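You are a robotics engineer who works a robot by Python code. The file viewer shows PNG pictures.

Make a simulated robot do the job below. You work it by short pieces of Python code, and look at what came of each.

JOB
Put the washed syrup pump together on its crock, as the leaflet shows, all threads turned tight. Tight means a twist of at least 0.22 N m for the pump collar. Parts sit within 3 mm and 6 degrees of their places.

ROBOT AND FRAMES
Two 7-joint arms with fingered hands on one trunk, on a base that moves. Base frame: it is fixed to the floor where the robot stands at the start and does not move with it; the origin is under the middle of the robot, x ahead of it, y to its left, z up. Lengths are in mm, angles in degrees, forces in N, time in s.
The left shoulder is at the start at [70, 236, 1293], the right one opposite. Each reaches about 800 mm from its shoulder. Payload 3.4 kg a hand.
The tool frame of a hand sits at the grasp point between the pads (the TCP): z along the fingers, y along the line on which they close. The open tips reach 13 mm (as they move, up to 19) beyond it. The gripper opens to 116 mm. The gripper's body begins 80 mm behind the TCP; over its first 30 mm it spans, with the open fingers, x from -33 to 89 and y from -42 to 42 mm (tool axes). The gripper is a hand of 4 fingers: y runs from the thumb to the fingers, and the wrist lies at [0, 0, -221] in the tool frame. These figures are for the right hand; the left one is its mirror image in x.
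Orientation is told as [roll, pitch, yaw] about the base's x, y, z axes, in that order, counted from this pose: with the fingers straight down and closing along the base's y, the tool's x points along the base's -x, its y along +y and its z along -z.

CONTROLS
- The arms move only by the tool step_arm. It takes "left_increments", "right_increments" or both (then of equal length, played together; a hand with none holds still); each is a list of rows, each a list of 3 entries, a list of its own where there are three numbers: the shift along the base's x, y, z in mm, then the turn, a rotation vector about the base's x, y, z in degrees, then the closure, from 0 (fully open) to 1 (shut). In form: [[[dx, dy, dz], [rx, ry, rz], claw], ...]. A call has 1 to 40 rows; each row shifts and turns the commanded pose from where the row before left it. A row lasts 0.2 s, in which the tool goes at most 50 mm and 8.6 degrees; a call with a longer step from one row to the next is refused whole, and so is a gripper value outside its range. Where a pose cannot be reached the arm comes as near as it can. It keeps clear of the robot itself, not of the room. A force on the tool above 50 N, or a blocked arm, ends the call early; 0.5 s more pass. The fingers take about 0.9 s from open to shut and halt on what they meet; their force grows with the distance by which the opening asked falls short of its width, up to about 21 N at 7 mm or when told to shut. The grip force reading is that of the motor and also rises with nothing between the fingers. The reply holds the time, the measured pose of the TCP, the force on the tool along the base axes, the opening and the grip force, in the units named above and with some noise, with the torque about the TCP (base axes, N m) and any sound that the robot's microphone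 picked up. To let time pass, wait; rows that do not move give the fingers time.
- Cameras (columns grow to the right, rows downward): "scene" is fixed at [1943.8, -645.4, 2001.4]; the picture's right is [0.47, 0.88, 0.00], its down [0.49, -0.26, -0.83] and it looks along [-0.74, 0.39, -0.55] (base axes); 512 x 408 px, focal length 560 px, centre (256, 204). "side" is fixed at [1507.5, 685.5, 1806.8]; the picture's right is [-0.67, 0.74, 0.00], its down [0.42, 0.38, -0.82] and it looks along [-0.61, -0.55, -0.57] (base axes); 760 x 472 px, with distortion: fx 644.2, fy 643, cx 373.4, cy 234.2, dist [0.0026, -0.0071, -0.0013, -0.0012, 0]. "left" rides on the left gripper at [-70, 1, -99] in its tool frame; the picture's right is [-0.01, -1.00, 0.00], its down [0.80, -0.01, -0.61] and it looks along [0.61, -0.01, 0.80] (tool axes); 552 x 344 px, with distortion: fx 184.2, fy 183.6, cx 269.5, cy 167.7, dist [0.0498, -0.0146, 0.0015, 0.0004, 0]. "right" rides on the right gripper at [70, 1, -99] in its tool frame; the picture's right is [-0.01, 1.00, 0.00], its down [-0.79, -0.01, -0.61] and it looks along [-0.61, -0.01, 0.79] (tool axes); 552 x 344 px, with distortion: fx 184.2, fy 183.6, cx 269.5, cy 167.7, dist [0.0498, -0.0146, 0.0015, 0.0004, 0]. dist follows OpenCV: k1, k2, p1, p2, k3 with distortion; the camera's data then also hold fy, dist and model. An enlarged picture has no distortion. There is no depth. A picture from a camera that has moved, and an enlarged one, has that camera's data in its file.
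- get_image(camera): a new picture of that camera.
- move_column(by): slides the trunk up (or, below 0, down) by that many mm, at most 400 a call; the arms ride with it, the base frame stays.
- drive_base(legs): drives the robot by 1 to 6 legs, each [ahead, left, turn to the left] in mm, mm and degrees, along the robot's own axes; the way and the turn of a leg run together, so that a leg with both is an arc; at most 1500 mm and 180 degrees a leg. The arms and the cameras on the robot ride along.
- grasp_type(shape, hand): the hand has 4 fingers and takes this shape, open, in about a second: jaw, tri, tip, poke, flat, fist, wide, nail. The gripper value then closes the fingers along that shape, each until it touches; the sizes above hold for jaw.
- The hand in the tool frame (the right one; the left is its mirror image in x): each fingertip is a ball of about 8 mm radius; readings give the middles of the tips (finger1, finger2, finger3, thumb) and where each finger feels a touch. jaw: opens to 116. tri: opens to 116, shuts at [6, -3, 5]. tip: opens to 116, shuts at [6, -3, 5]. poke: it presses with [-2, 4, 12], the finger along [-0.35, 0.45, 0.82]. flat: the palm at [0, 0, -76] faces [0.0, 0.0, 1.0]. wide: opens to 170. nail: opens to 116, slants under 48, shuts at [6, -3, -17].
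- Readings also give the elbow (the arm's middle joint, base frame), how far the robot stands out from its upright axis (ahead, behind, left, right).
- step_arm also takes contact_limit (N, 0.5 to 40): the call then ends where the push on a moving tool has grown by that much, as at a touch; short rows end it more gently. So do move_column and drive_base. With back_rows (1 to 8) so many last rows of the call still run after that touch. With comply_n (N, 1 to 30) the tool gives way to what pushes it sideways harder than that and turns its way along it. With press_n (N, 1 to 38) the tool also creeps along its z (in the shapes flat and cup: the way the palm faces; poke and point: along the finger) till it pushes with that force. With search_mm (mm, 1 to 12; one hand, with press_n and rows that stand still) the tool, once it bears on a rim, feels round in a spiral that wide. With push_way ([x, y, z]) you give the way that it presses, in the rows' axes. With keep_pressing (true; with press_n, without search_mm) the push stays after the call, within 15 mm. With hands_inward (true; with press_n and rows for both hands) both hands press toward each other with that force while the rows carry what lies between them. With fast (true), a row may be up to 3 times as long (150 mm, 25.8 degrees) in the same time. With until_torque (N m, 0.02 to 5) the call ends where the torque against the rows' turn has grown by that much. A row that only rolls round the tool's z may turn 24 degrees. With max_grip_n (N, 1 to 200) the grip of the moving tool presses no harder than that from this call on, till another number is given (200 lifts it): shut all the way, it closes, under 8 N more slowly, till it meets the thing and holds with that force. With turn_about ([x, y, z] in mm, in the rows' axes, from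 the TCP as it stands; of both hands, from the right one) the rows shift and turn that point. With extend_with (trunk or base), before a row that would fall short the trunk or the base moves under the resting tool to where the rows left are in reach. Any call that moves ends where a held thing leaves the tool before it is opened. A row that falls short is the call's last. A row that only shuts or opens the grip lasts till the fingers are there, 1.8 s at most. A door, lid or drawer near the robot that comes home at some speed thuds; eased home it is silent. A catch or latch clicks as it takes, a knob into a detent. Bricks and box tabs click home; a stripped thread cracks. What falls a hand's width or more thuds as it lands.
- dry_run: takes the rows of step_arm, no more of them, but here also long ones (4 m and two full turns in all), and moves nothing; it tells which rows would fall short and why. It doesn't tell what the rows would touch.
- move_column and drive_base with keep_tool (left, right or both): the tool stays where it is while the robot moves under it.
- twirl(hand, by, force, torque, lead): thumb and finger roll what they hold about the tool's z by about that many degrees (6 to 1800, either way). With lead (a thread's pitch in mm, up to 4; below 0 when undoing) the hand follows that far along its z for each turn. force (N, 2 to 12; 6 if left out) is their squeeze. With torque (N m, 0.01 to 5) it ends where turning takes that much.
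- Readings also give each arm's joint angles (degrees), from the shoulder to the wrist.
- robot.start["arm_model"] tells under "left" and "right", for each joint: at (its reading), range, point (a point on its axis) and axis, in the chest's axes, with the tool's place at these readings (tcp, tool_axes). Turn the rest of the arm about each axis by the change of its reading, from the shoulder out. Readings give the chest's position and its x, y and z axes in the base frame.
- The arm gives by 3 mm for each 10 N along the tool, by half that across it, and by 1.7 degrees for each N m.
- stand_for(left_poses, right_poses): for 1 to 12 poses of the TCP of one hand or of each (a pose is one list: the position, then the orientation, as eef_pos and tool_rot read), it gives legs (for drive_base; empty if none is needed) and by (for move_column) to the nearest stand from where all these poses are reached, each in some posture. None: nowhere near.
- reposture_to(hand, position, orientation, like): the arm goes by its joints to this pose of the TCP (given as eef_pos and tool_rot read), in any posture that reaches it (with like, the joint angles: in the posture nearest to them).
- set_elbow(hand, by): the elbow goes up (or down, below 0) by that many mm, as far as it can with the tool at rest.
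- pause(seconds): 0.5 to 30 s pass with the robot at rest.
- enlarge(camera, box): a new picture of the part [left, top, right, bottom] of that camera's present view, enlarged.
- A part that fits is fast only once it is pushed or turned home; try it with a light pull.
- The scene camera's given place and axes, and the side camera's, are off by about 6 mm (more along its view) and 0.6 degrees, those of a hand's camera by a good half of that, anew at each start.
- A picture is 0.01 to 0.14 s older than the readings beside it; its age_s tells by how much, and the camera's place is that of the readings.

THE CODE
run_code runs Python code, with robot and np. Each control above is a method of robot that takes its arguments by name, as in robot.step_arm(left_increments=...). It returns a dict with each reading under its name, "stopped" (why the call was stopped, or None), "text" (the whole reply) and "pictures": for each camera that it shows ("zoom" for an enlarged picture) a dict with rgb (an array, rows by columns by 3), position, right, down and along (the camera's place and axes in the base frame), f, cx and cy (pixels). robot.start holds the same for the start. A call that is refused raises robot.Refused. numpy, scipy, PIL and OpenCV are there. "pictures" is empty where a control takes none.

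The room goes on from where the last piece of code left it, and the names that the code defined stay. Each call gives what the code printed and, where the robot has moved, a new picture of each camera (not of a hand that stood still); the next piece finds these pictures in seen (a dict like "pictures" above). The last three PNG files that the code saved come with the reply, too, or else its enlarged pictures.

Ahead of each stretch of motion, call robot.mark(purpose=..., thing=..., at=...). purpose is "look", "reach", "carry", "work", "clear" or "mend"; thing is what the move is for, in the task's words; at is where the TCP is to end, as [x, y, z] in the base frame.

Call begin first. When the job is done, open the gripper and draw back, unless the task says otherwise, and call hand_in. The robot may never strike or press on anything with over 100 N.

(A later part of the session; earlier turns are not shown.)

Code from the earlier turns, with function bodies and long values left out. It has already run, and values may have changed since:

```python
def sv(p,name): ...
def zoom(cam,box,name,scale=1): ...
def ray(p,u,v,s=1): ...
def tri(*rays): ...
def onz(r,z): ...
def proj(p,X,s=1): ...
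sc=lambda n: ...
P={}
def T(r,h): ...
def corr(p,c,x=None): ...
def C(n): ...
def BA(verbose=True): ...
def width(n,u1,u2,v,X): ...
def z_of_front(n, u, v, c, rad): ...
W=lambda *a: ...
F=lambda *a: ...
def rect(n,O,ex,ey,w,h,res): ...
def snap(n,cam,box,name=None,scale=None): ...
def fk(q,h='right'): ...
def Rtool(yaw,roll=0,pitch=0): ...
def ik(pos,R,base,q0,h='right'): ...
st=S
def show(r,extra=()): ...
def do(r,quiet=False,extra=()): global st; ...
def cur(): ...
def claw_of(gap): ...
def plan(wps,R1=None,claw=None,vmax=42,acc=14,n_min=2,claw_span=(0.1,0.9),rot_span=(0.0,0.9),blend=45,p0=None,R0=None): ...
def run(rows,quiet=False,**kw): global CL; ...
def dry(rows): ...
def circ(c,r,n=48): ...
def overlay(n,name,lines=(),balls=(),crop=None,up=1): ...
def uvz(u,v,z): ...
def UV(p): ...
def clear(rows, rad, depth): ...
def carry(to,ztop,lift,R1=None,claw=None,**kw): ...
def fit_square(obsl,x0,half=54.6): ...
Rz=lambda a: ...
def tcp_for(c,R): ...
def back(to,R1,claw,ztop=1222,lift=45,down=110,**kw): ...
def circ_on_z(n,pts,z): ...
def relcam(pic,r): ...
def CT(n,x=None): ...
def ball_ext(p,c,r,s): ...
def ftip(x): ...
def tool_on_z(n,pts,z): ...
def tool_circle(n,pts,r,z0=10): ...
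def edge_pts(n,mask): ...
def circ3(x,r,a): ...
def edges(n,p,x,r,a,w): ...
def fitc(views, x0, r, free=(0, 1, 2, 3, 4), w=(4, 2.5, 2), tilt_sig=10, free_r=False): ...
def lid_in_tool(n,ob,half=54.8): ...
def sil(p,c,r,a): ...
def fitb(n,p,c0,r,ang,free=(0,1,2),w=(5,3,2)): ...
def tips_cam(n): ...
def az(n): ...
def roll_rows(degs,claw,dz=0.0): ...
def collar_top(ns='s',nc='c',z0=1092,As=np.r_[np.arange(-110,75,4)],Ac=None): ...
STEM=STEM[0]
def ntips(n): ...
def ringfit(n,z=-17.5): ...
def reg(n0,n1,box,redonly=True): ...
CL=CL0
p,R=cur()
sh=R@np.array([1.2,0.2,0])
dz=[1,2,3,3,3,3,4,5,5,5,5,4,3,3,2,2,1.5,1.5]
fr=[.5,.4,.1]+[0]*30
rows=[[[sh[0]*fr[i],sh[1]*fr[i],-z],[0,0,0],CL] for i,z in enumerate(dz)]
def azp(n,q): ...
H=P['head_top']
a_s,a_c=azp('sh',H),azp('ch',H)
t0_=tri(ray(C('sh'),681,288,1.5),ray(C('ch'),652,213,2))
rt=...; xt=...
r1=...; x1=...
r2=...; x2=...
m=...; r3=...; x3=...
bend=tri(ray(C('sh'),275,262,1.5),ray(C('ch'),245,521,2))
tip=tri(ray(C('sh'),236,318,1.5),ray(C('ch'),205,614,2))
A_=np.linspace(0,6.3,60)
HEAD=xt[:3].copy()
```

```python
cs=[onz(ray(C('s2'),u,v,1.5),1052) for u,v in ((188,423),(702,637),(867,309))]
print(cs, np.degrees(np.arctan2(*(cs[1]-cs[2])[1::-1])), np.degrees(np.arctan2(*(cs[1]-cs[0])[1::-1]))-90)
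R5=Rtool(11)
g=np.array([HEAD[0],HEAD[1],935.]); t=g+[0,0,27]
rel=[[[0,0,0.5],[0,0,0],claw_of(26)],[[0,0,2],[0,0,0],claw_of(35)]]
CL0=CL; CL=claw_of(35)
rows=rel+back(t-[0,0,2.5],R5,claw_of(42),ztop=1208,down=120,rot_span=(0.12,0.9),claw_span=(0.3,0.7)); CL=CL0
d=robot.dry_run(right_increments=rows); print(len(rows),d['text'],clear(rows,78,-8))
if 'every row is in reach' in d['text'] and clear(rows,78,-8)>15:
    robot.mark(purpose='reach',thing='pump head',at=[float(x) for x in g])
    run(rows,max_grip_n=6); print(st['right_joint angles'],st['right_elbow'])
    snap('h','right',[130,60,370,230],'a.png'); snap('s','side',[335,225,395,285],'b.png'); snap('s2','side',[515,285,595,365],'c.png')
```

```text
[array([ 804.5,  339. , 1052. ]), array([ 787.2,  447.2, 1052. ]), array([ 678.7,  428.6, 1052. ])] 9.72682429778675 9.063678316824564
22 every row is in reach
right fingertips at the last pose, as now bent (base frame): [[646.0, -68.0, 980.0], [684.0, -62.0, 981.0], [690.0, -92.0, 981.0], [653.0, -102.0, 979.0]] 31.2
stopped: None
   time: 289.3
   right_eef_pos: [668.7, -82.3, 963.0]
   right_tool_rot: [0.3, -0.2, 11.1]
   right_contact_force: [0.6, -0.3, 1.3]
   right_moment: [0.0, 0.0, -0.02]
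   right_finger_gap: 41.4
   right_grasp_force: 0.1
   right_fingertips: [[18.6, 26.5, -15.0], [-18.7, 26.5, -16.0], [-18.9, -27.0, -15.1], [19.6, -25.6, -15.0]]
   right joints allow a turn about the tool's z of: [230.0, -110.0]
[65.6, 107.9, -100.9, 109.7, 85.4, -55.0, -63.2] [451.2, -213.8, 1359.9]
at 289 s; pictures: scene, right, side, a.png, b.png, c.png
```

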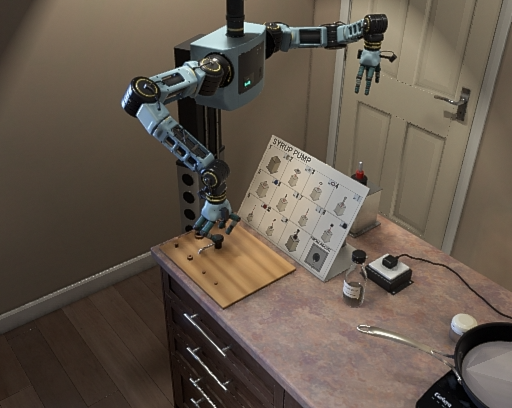

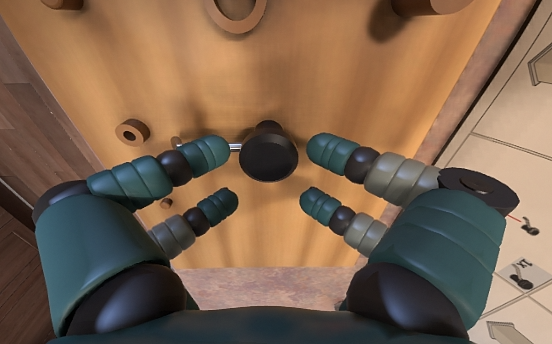

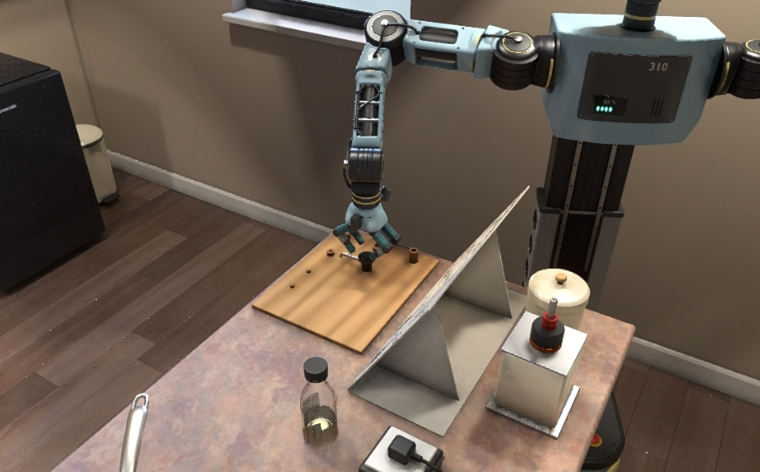

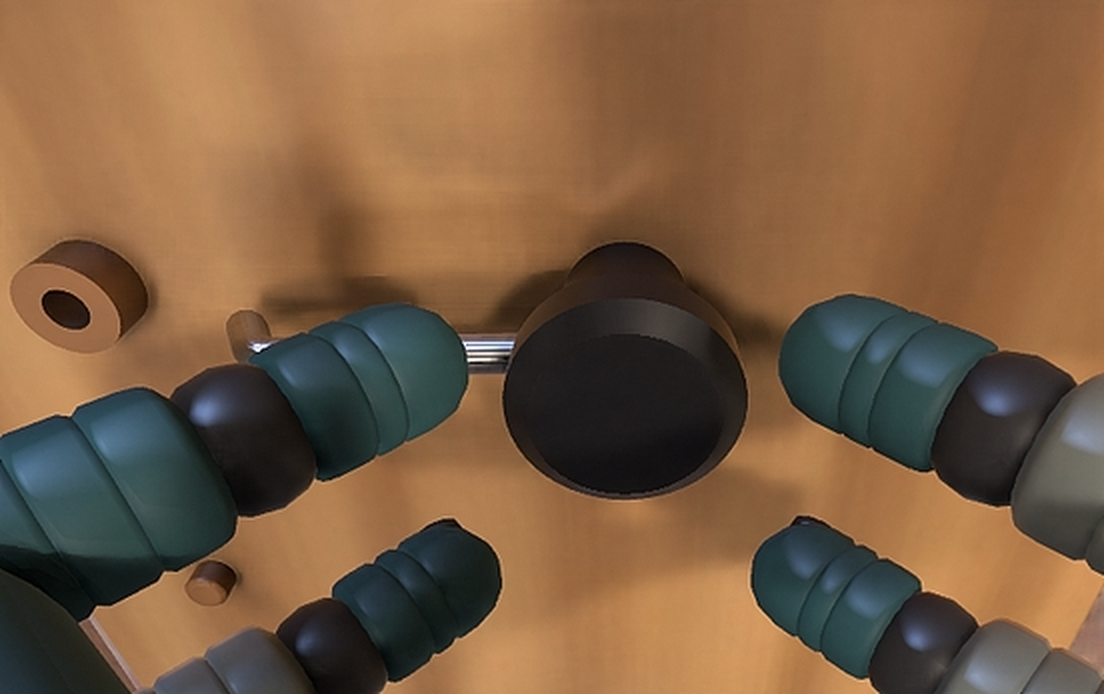

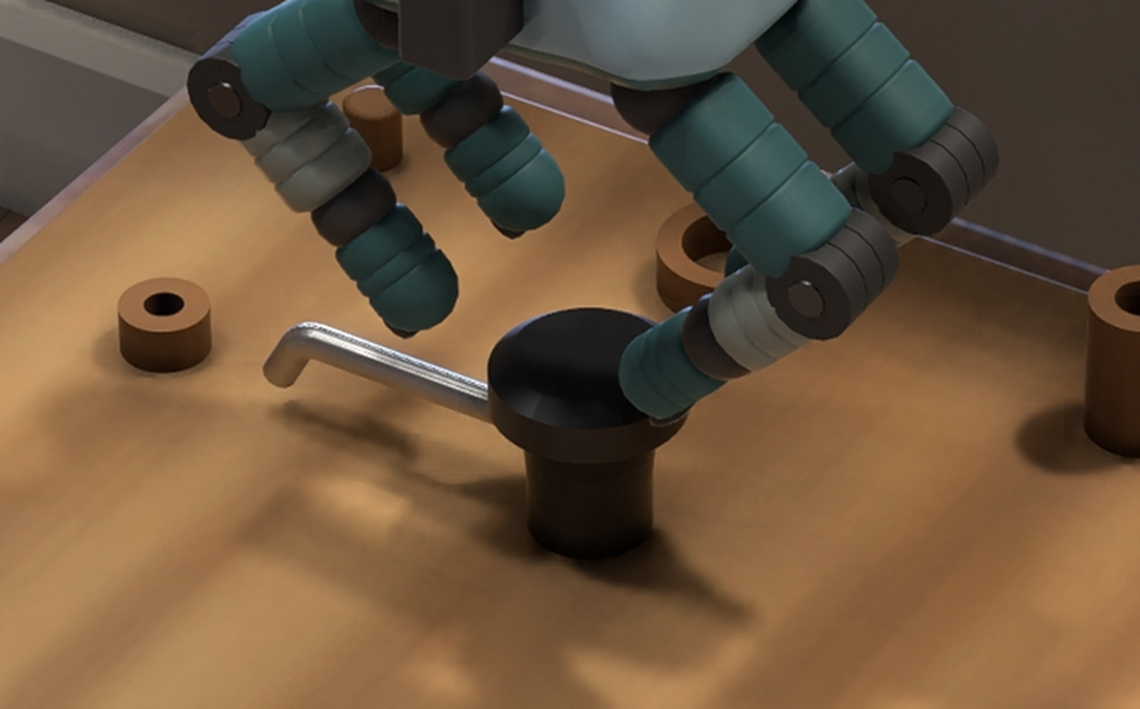

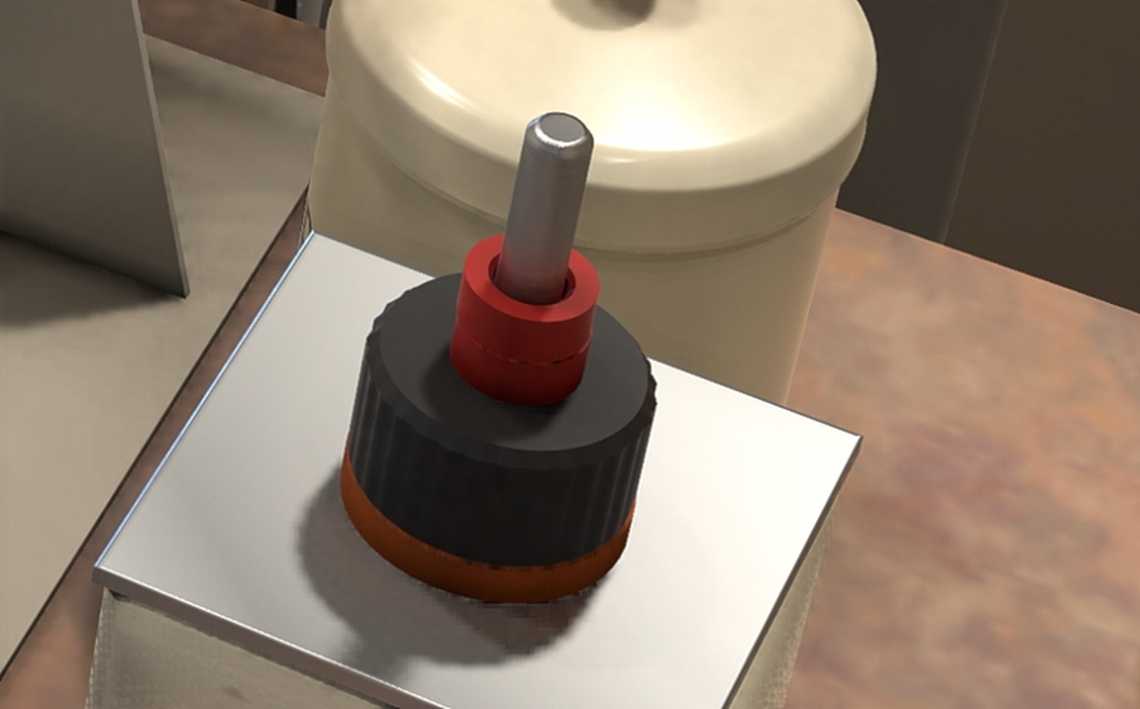

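```python
p,R=cur()
x0=list(tool_on_z('h',[(626,400)],p[2]-957.3))+[0,0]
x,e,m=fitc([('h',CT('h'),np.arange(0,360,5))],x0,19,free=(0,1,2),w=(8,4,2)); print(x0,x,m, R.T@(np.array([HEAD[0],HEAD[1],957.3])-p))
c=p+R@x[:3]; g=np.array([c[0],c[1],c[2]-4.6-17.7])+R@np.array([-0.3,0,0]); print(c,g)
rows=plan([[g[0],g[1],p[2]-10],g],R5,claw_of(36),vmax=10,acc=5,blend=6,claw_span=(0.4,1))
run(rows,quiet=True)
snap('h','right',[190,110,350,250],'a.png')
x,e,m=fitc([('h',CT('h'),np.arange(0,360,5))],[0,0,-22.3,0,0],19,free=(0,1,2),w=(20,10,5,2)); print(x,m); show(st,())
snap('s','side',[340,230,395,285],'b.png')
```

```text
[np.float64(-0.3328808295579506), np.float64(0.13962423201656327), np.float64(5.7000000000000455), 0, 0] [-1.4 -0.1  4.9  0.   0. ] 0.16 [-0.8  0.9  5.7]
[670.1 -82.1 958.1] [670.4 -82.  935.8]
[  0.3  -1.8 -23.3   0.    0. ] 0.2
stopped: None
   time: 290.7
   right_eef_pos: [669.9, -80.9, 932.8]
   right_tool_rot: [-0.1, 0.3, 11.1]
   right_contact_force: [-1.0, 0.6, -0.1]
   right_moment: [0.01, 0.02, -0.01]
   right_finger_gap: 36.4
   right_grasp_force: 0.1
   right_fingertips: [[18.6, 24.8, -16.0], [-18.1, 24.8, -16.8], [-19.6, -25.0, -15.2], [19.1, -25.2, -16.4]]
   right joints allow a turn about the tool's z of: [230.0, -110.0]
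at 291 s; pictures: scene, right, side, a.png, b.png
```

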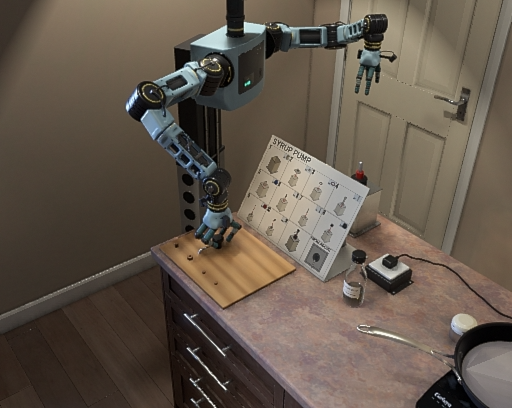

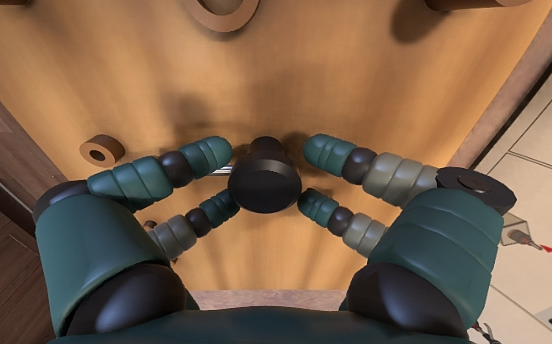

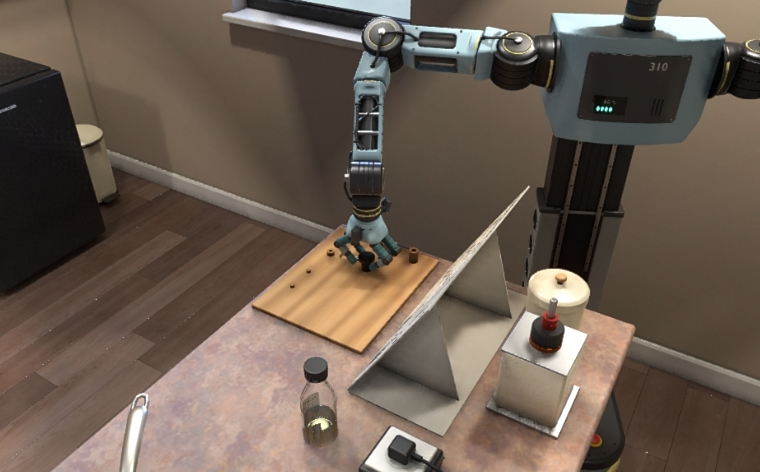

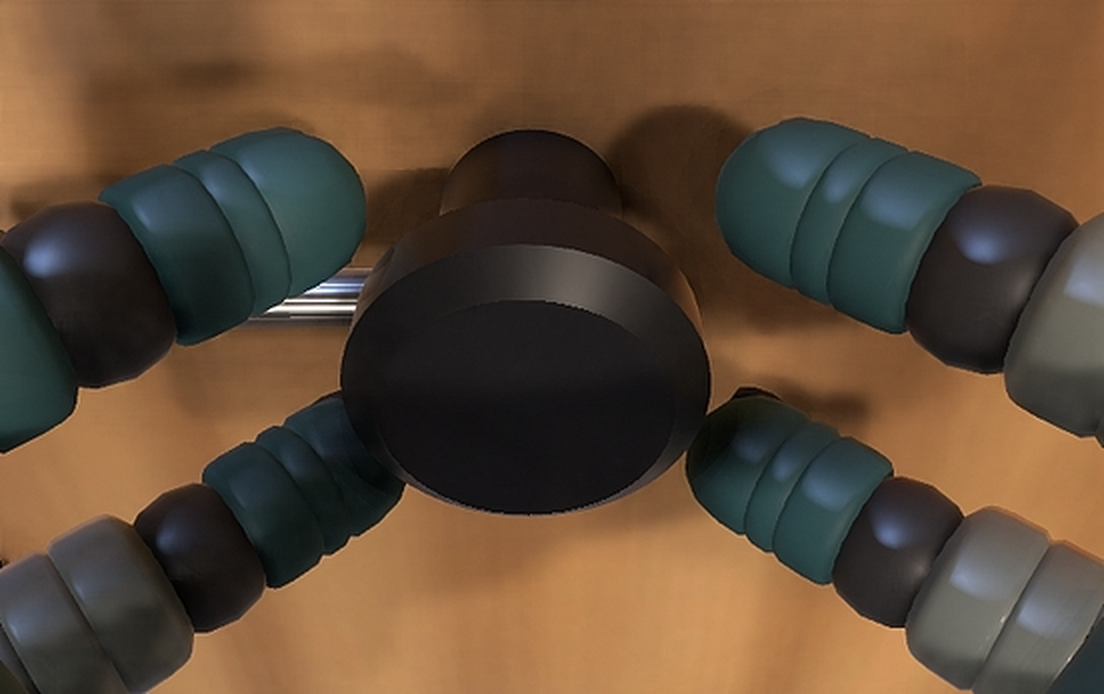

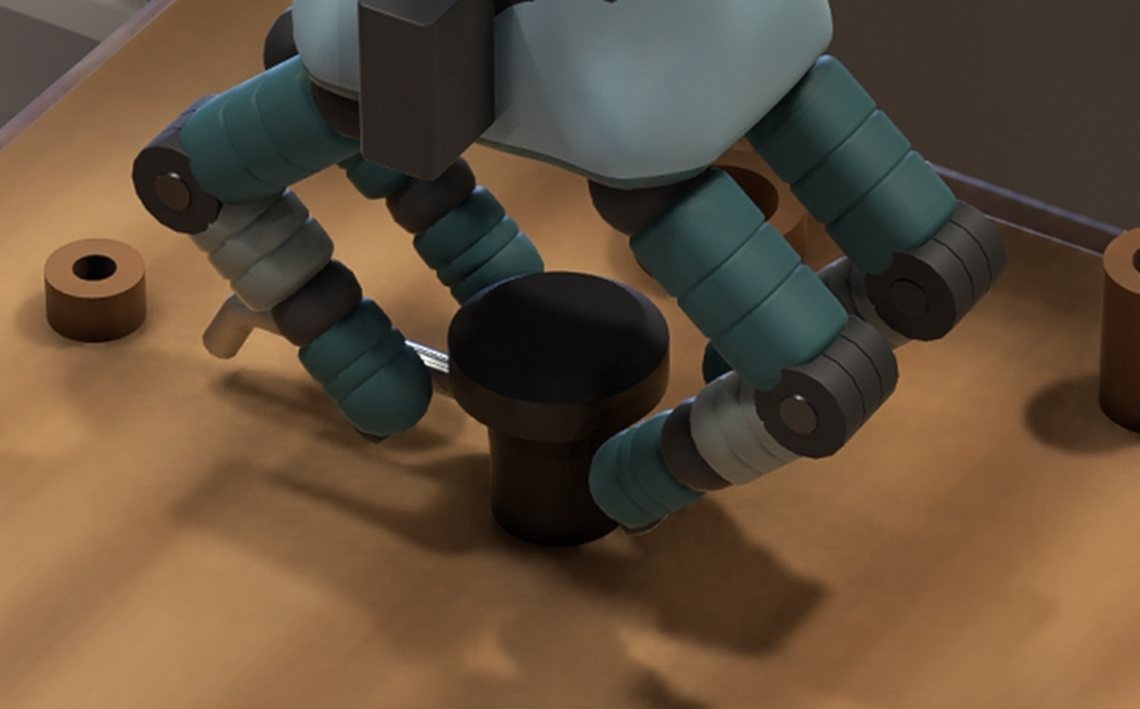

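```python
p,R=cur(); sh=R@np.array([0.2,-1.7,-1.2])
rows=[[(sh*.6).tolist(),[0,0,0],claw_of(31)],[(sh*.4).tolist(),[0,0,0],claw_of(26)]]+[[[0,0,0],[0,0,0],claw_of(15)]]*4
run(rows,max_grip_n=6)
snap('h','right',[190,110,350,250],'a.png'); snap('s','side',[340,230,395,285],'b.png')
def headfit(n,z=-22):
    return fitc([(n,CT(n),np.arange(0,360,5))],[0,0,z,0,0],19,free=(0,1,2),w=(14,8,4,2))
print(headfit('h'))
```

```text
stopped: None
   time: 292.5
   right_eef_pos: [670.3, -82.2, 936.0]
   right_tool_rot: [-0.1, 0.3, 11.1]
   right_contact_force: [0.2, -0.1, 0.3]
   right_mean force: [0.07, -0.02, 0.02]
   right_moment: [-0.02, -0.01, 0.0]
   right_finger_gap: 18.4
   right_grasp_force: 4.4
   right_fingertips: [[18.7, 17.0, -17.9], [-19.8, 17.3, -18.3], [-19.1, -17.1, -17.7], [18.9, -16.3, -18.3]]
   right_touch: [[13.6, 12.7, -16.9], [-14.3, 11.9, -18.4], [-13.2, -11.8, -17.9], [14.0, -12.4, -18.2]]
   right joints allow a turn about the tool's z of: [230.0, -110.0]
(array([  0.1,   0.1, -22. ,   0. ,   0. ]), 19.0, 0.17)
at 293 s; pictures: scene, right, side, a.png, b.png
```

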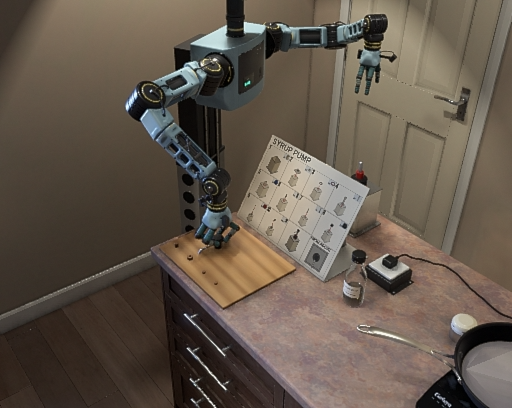

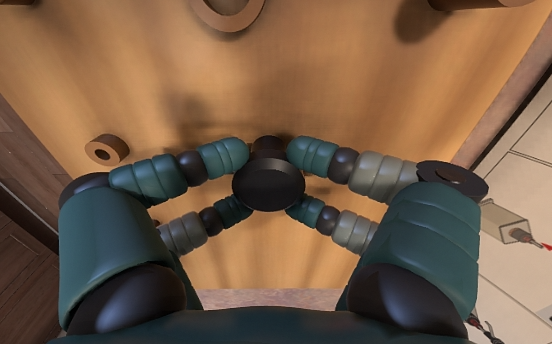

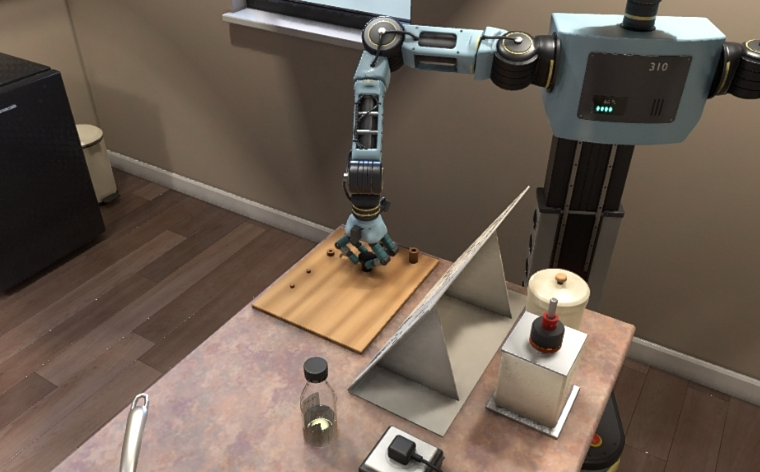

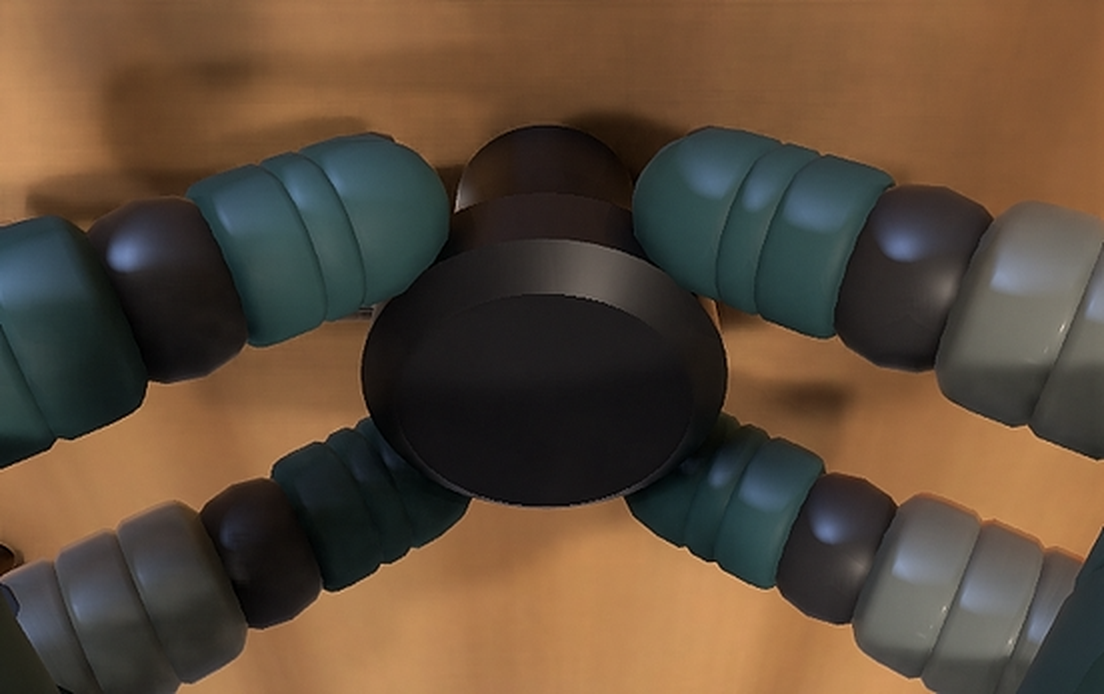

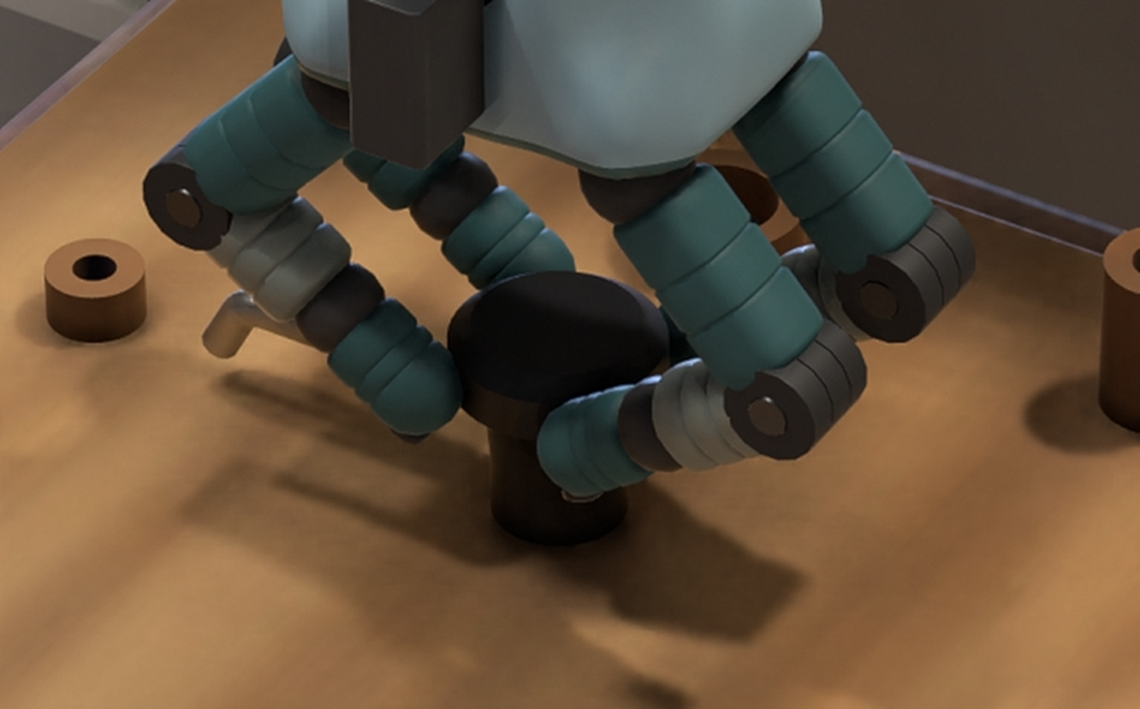

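```python
R6=Rtool(10.0)
th=np.array([STEM[0],STEM[1],STEM[2]+7+14.1])
robot.mark(purpose='carry',thing='pump head',at=[float(th[0]),float(th[1]),1137.])
run([[[0,0,z],[0,0,0],CL] for z in (2,4,6,6,4)])
snap('h1','right',[190,110,350,250],'a.png'); snap('s','side',[340,225,395,280],'b.png'); snap('c','scene',[192,220,237,260],'c.png')
print(headfit('h1'))
```

```text
stopped: None
   time: 293.9
   right_eef_pos: [669.9, -81.9, 957.8]
   right_tool_rot: [-0.1, 0.3, 11.1]
   right_contact_force: [-0.8, -0.4, -0.2]
   right_moment: [0.01, 0.01, -0.03]
   right_finger_gap: 18.4
   right_grasp_force: 4.0
   right_fingertips: [[18.7, 17.0, -17.9], [-18.8, 16.0, -17.1], [-19.1, -17.1, -17.7], [18.9, -16.3, -18.3]]
   right_touch: [[13.9, 12.6, -18.2], [-13.5, 12.1, -18.6], [-13.7, -12.9, -18.5], [14.5, -12.1, -17.4]]
   right joints allow a turn about the tool's z of: [230.0, -110.0]
(array([  0.1,   0.1, -22. ,   0. ,   0. ]), 19.0, 0.19)
at 294 s; pictures: scene, right, side, a.png, b.png, c.png
```

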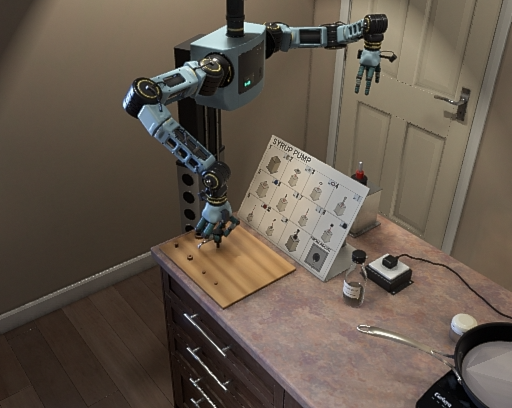

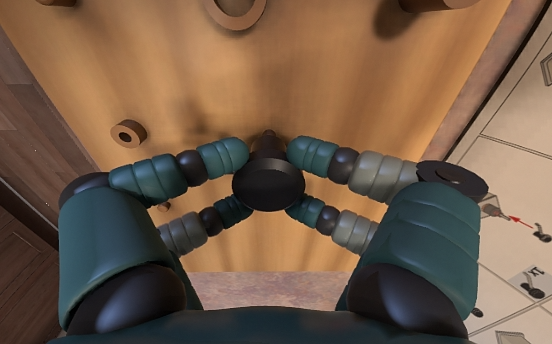

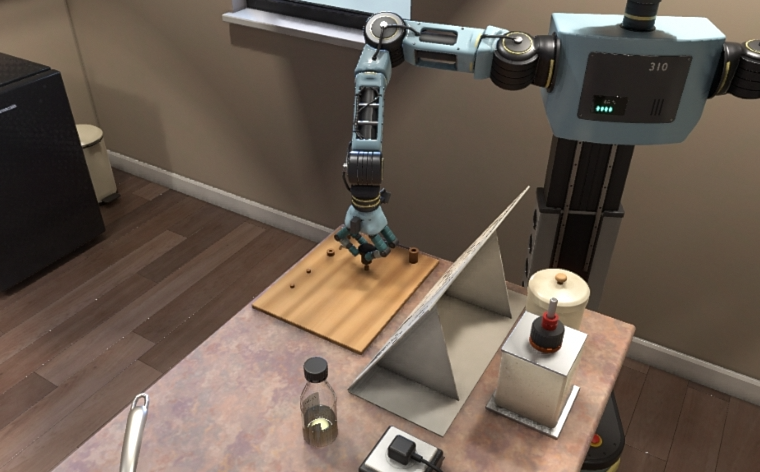

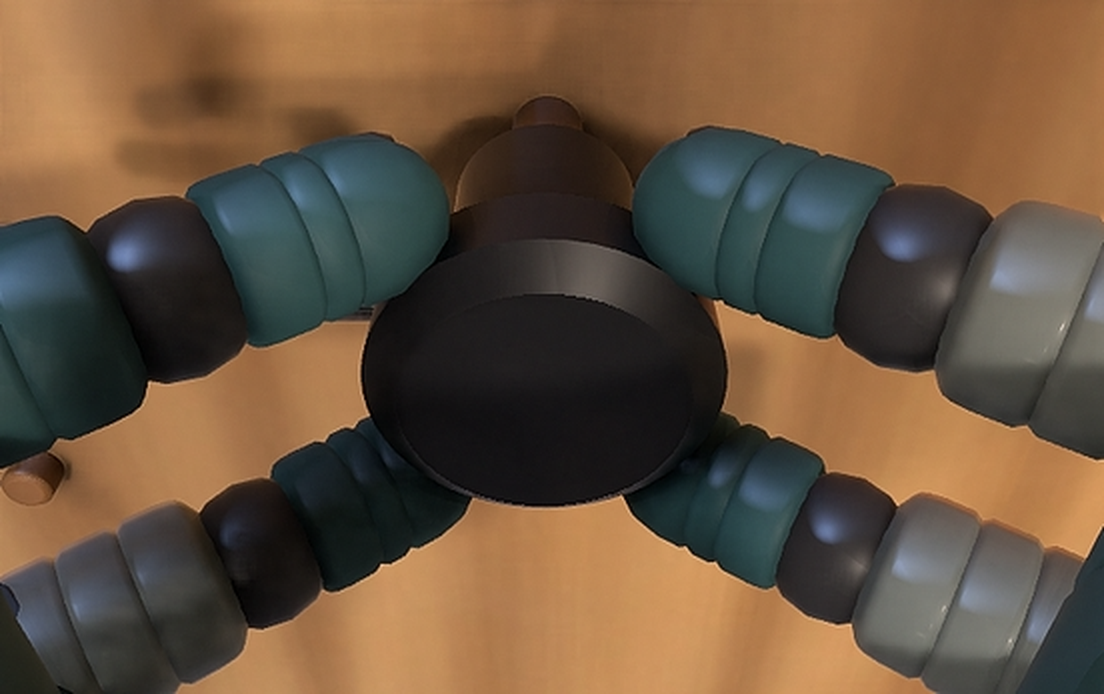

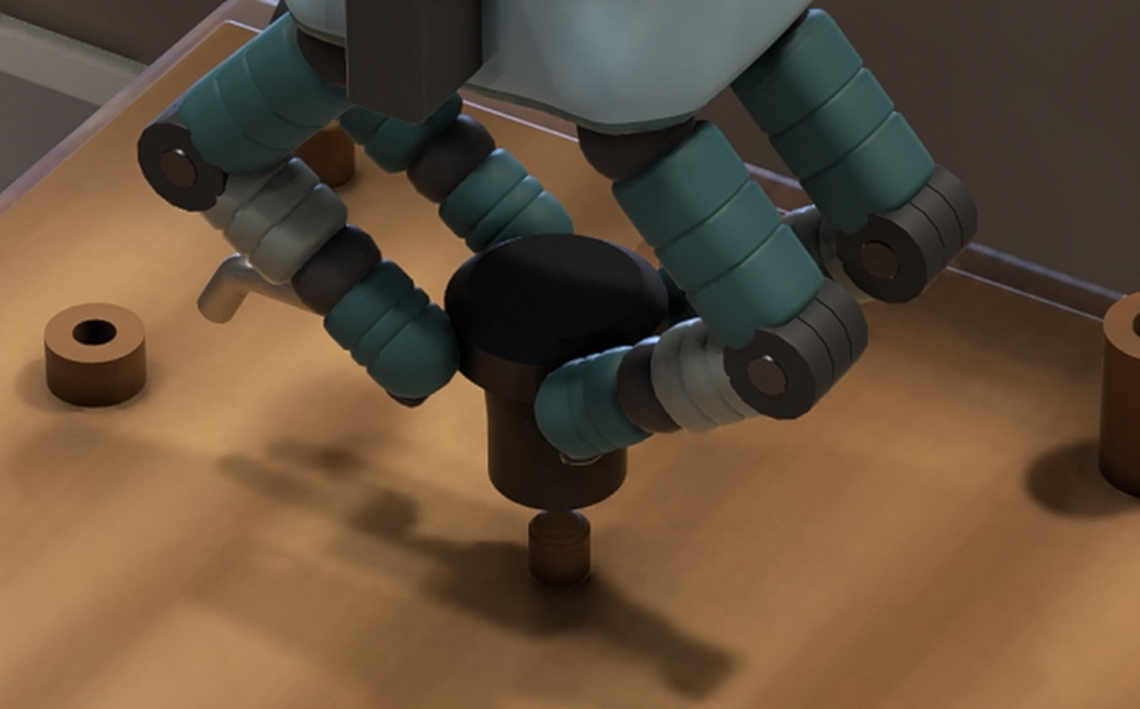

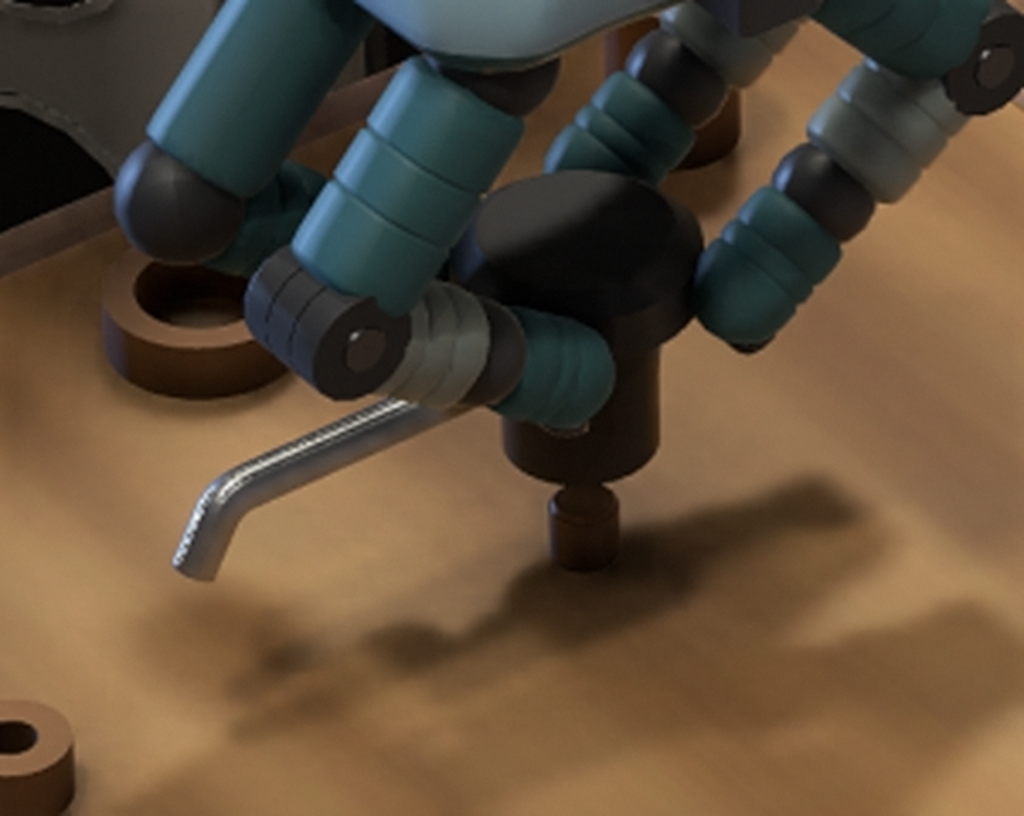

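```python
rows=carry(th+[0,0.8,0.5],1228,110,R6,vmax=40,acc=10); d=robot.dry_run(right_increments=rows); print(len(rows),d['text'],clear(rows,76,14))
if 'every row is in reach' in d['text'] and clear(rows,76,14)>15:
    run(rows); print(st['right_joint angles'],st['right_elbow'])
    snap('h1','right',[190,80,350,250],'a.png'); snap('s','side',[505,255,590,330],'b.png'); snap('c','scene',[335,132,382,178],'c.png')
    print(headfit('h1'))
```

```text
21 every row is in reach
right fingertips at the last pose, as now bent (base frame): [[720.0, 397.0, 1182.0], [758.0, 403.0, 1182.0], [763.0, 370.0, 1182.0], [726.0, 364.0, 1182.0]] 29.6
stopped: None
   time: 299.5
   right_eef_pos: [740.3, 384.3, 1163.5]
   right_tool_rot: [-0.2, -0.2, 10.1]
   right_contact_force: [0.5, -0.1, 0.1]
   right_moment: [-0.01, -0.02, 0.01]
   right_finger_gap: 17.9
   right_grasp_force: 3.8
   right_fingertips: [[18.7, 17.0, -17.9], [-18.8, 16.0, -17.1], [-19.5, -16.0, -17.7], [18.8, -15.2, -17.8]]
   right_touch: [[14.4, 11.4, -18.1], [-14.1, 11.8, -18.1], [-13.9, -12.4, -17.8], [13.6, -12.0, -18.1]]
   right joints allow a turn about the tool's z of: [200.0, -140.0]
[85.6, 25.8, -74.2, 61.5, 79.4, -100.0, -30.4] [604.4, 110.8, 1338.4]
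(array([  0.2,   0.2, -22.2,   0. ,   0. ]), 19.0, 0.28)
at 300 s; pictures: scene, right, side, a.png, b.png, c.png
```

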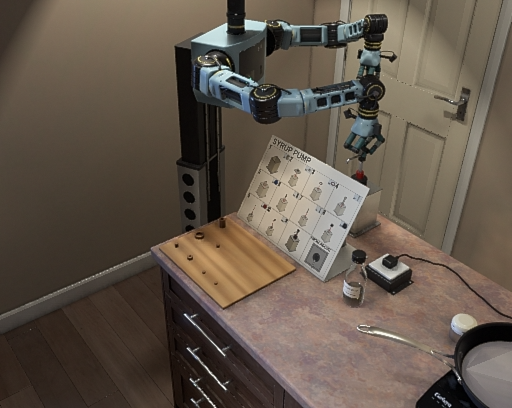

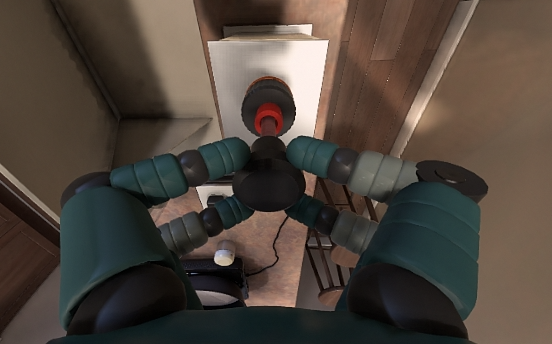

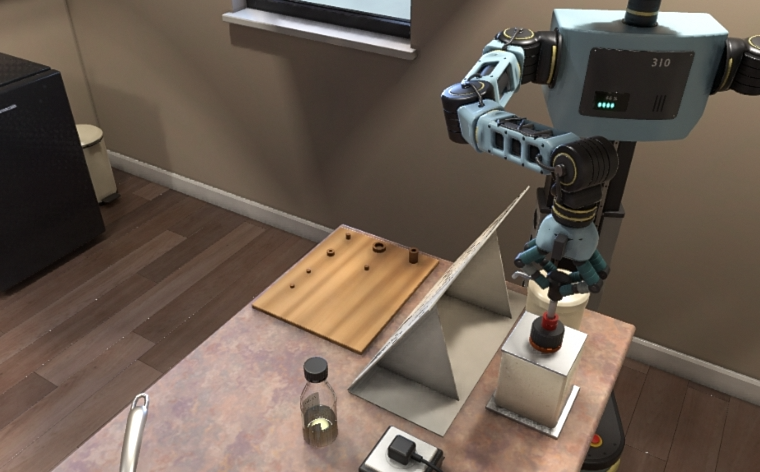

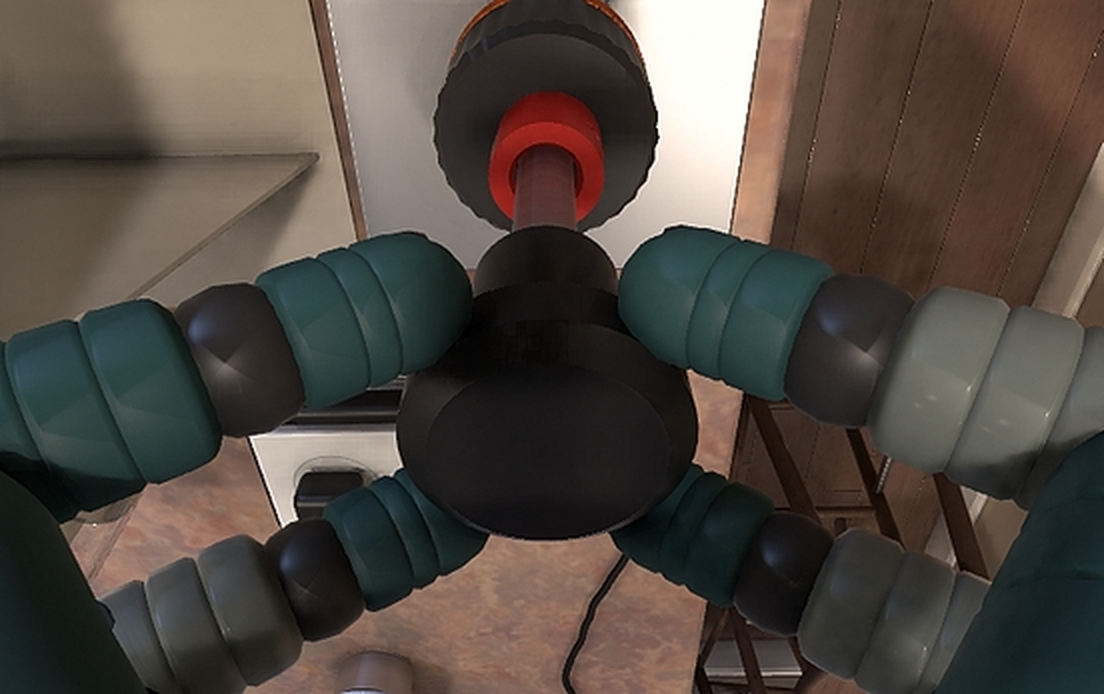

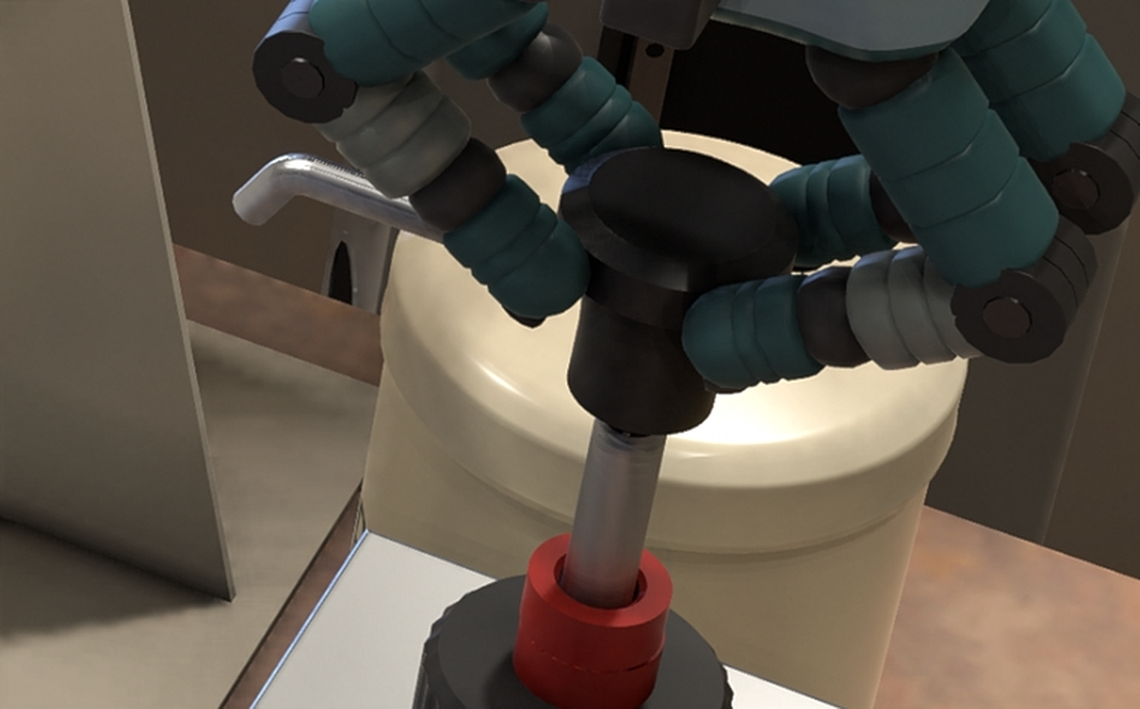

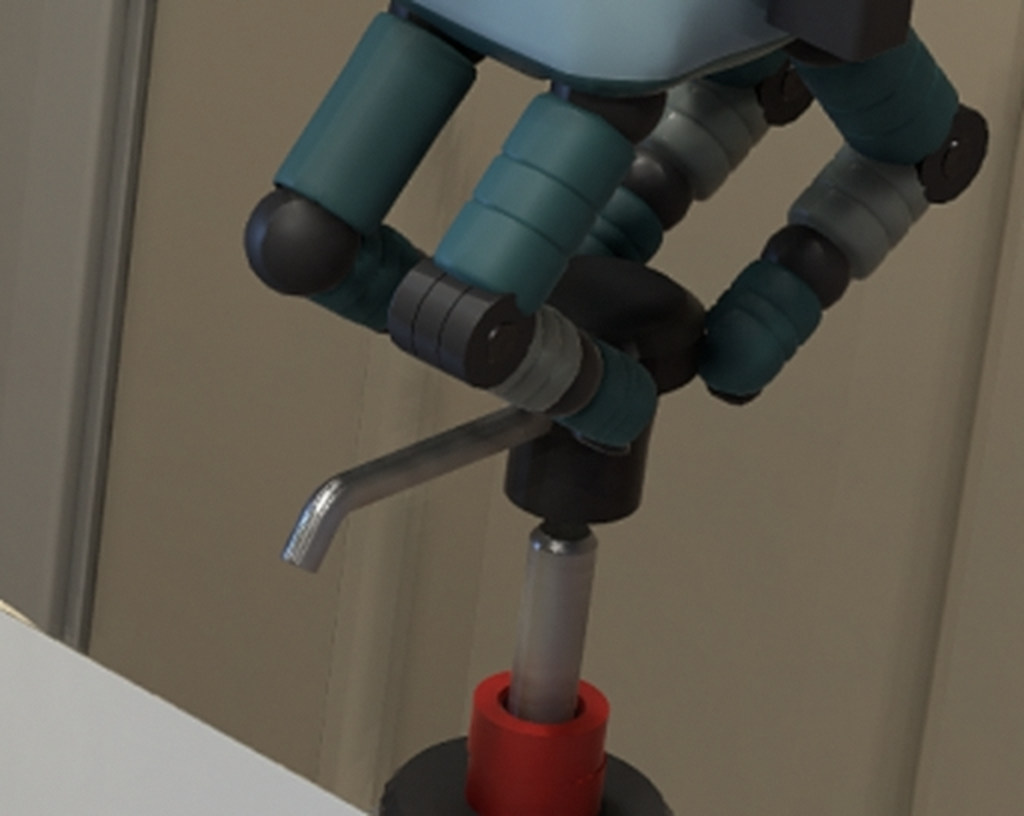

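```python
p,R=cur()
xb,e,m=fitc([('s',C('s'),az('s')+np.arange(-85,70,5)),('c',C('c'),az('c')+np.arange(-85,85,5))],[741.5,383.6,1149.7,0,0],11.9,free=(0,1,2),w=(10,5,2)); print('neck bottom',xb,m,'stem',STEM)
bend=tri(ray(C('s'),292,175,1.5),ray(C('c'),334,495,2)); tip=tri(ray(C('s'),249,208,1.5),ray(C('c'),299,564,2)); print(bend,tip,[np.degrees(np.arctan2(*(q[0]-xb[:3])[1::-1])) for q in (bend,tip)])
xr,e,m=fitc([('h1',CT('h1'),np.arange(-130,130,5))],list(R.T@(np.array([741.6,383.4,1107.4])-p))+[0,0],12,free=(0,1),w=(8,4,2)); print('ring top in tool',xr,m)
print(tool_on_z('h1',[(513,225)],33),tool_on_z('h1',[(578,225)],33), tool_on_z('h1',[(476,280),(500,240),(546,226),(592,240),(616,280)],14))
A_=np.linspace(0,6.3,60); overlay('s','a.png',[circ3(xb,11.9,A_),circ3(np.r_[STEM,0,0],4.4,A_)]); overlay('c','b.png',[circ3(xb,11.9,A_),circ3(np.r_[STEM,0,0],4.4,A_)])
```

```text
neck bottom [ 741.8  384.  1150.     0.     0. ] 0.24 stem [ 741.6  383.4 1142.8]
(array([ 753.4,  321.8, 1170. ]), [np.float64(0.7314673344766053), np.float64(0.7314673344762833)]) (array([ 754.1,  315.2, 1159.1]), [np.float64(0.16913514715478659), np.float64(0.16913514715501385)]) [np.float64(-79.37279488195838), np.float64(-79.87047902417721)]
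ring top in tool [ 0.5 -0.5 56.1  0.   0. ] 0.13
[ 1.9 -6.3 33. ] [ 1.7  5.6 33. ] (array([ 0.1, -0.1, 14. ]), 11.51)
at 300 s; pictures: a.png, b.png
```

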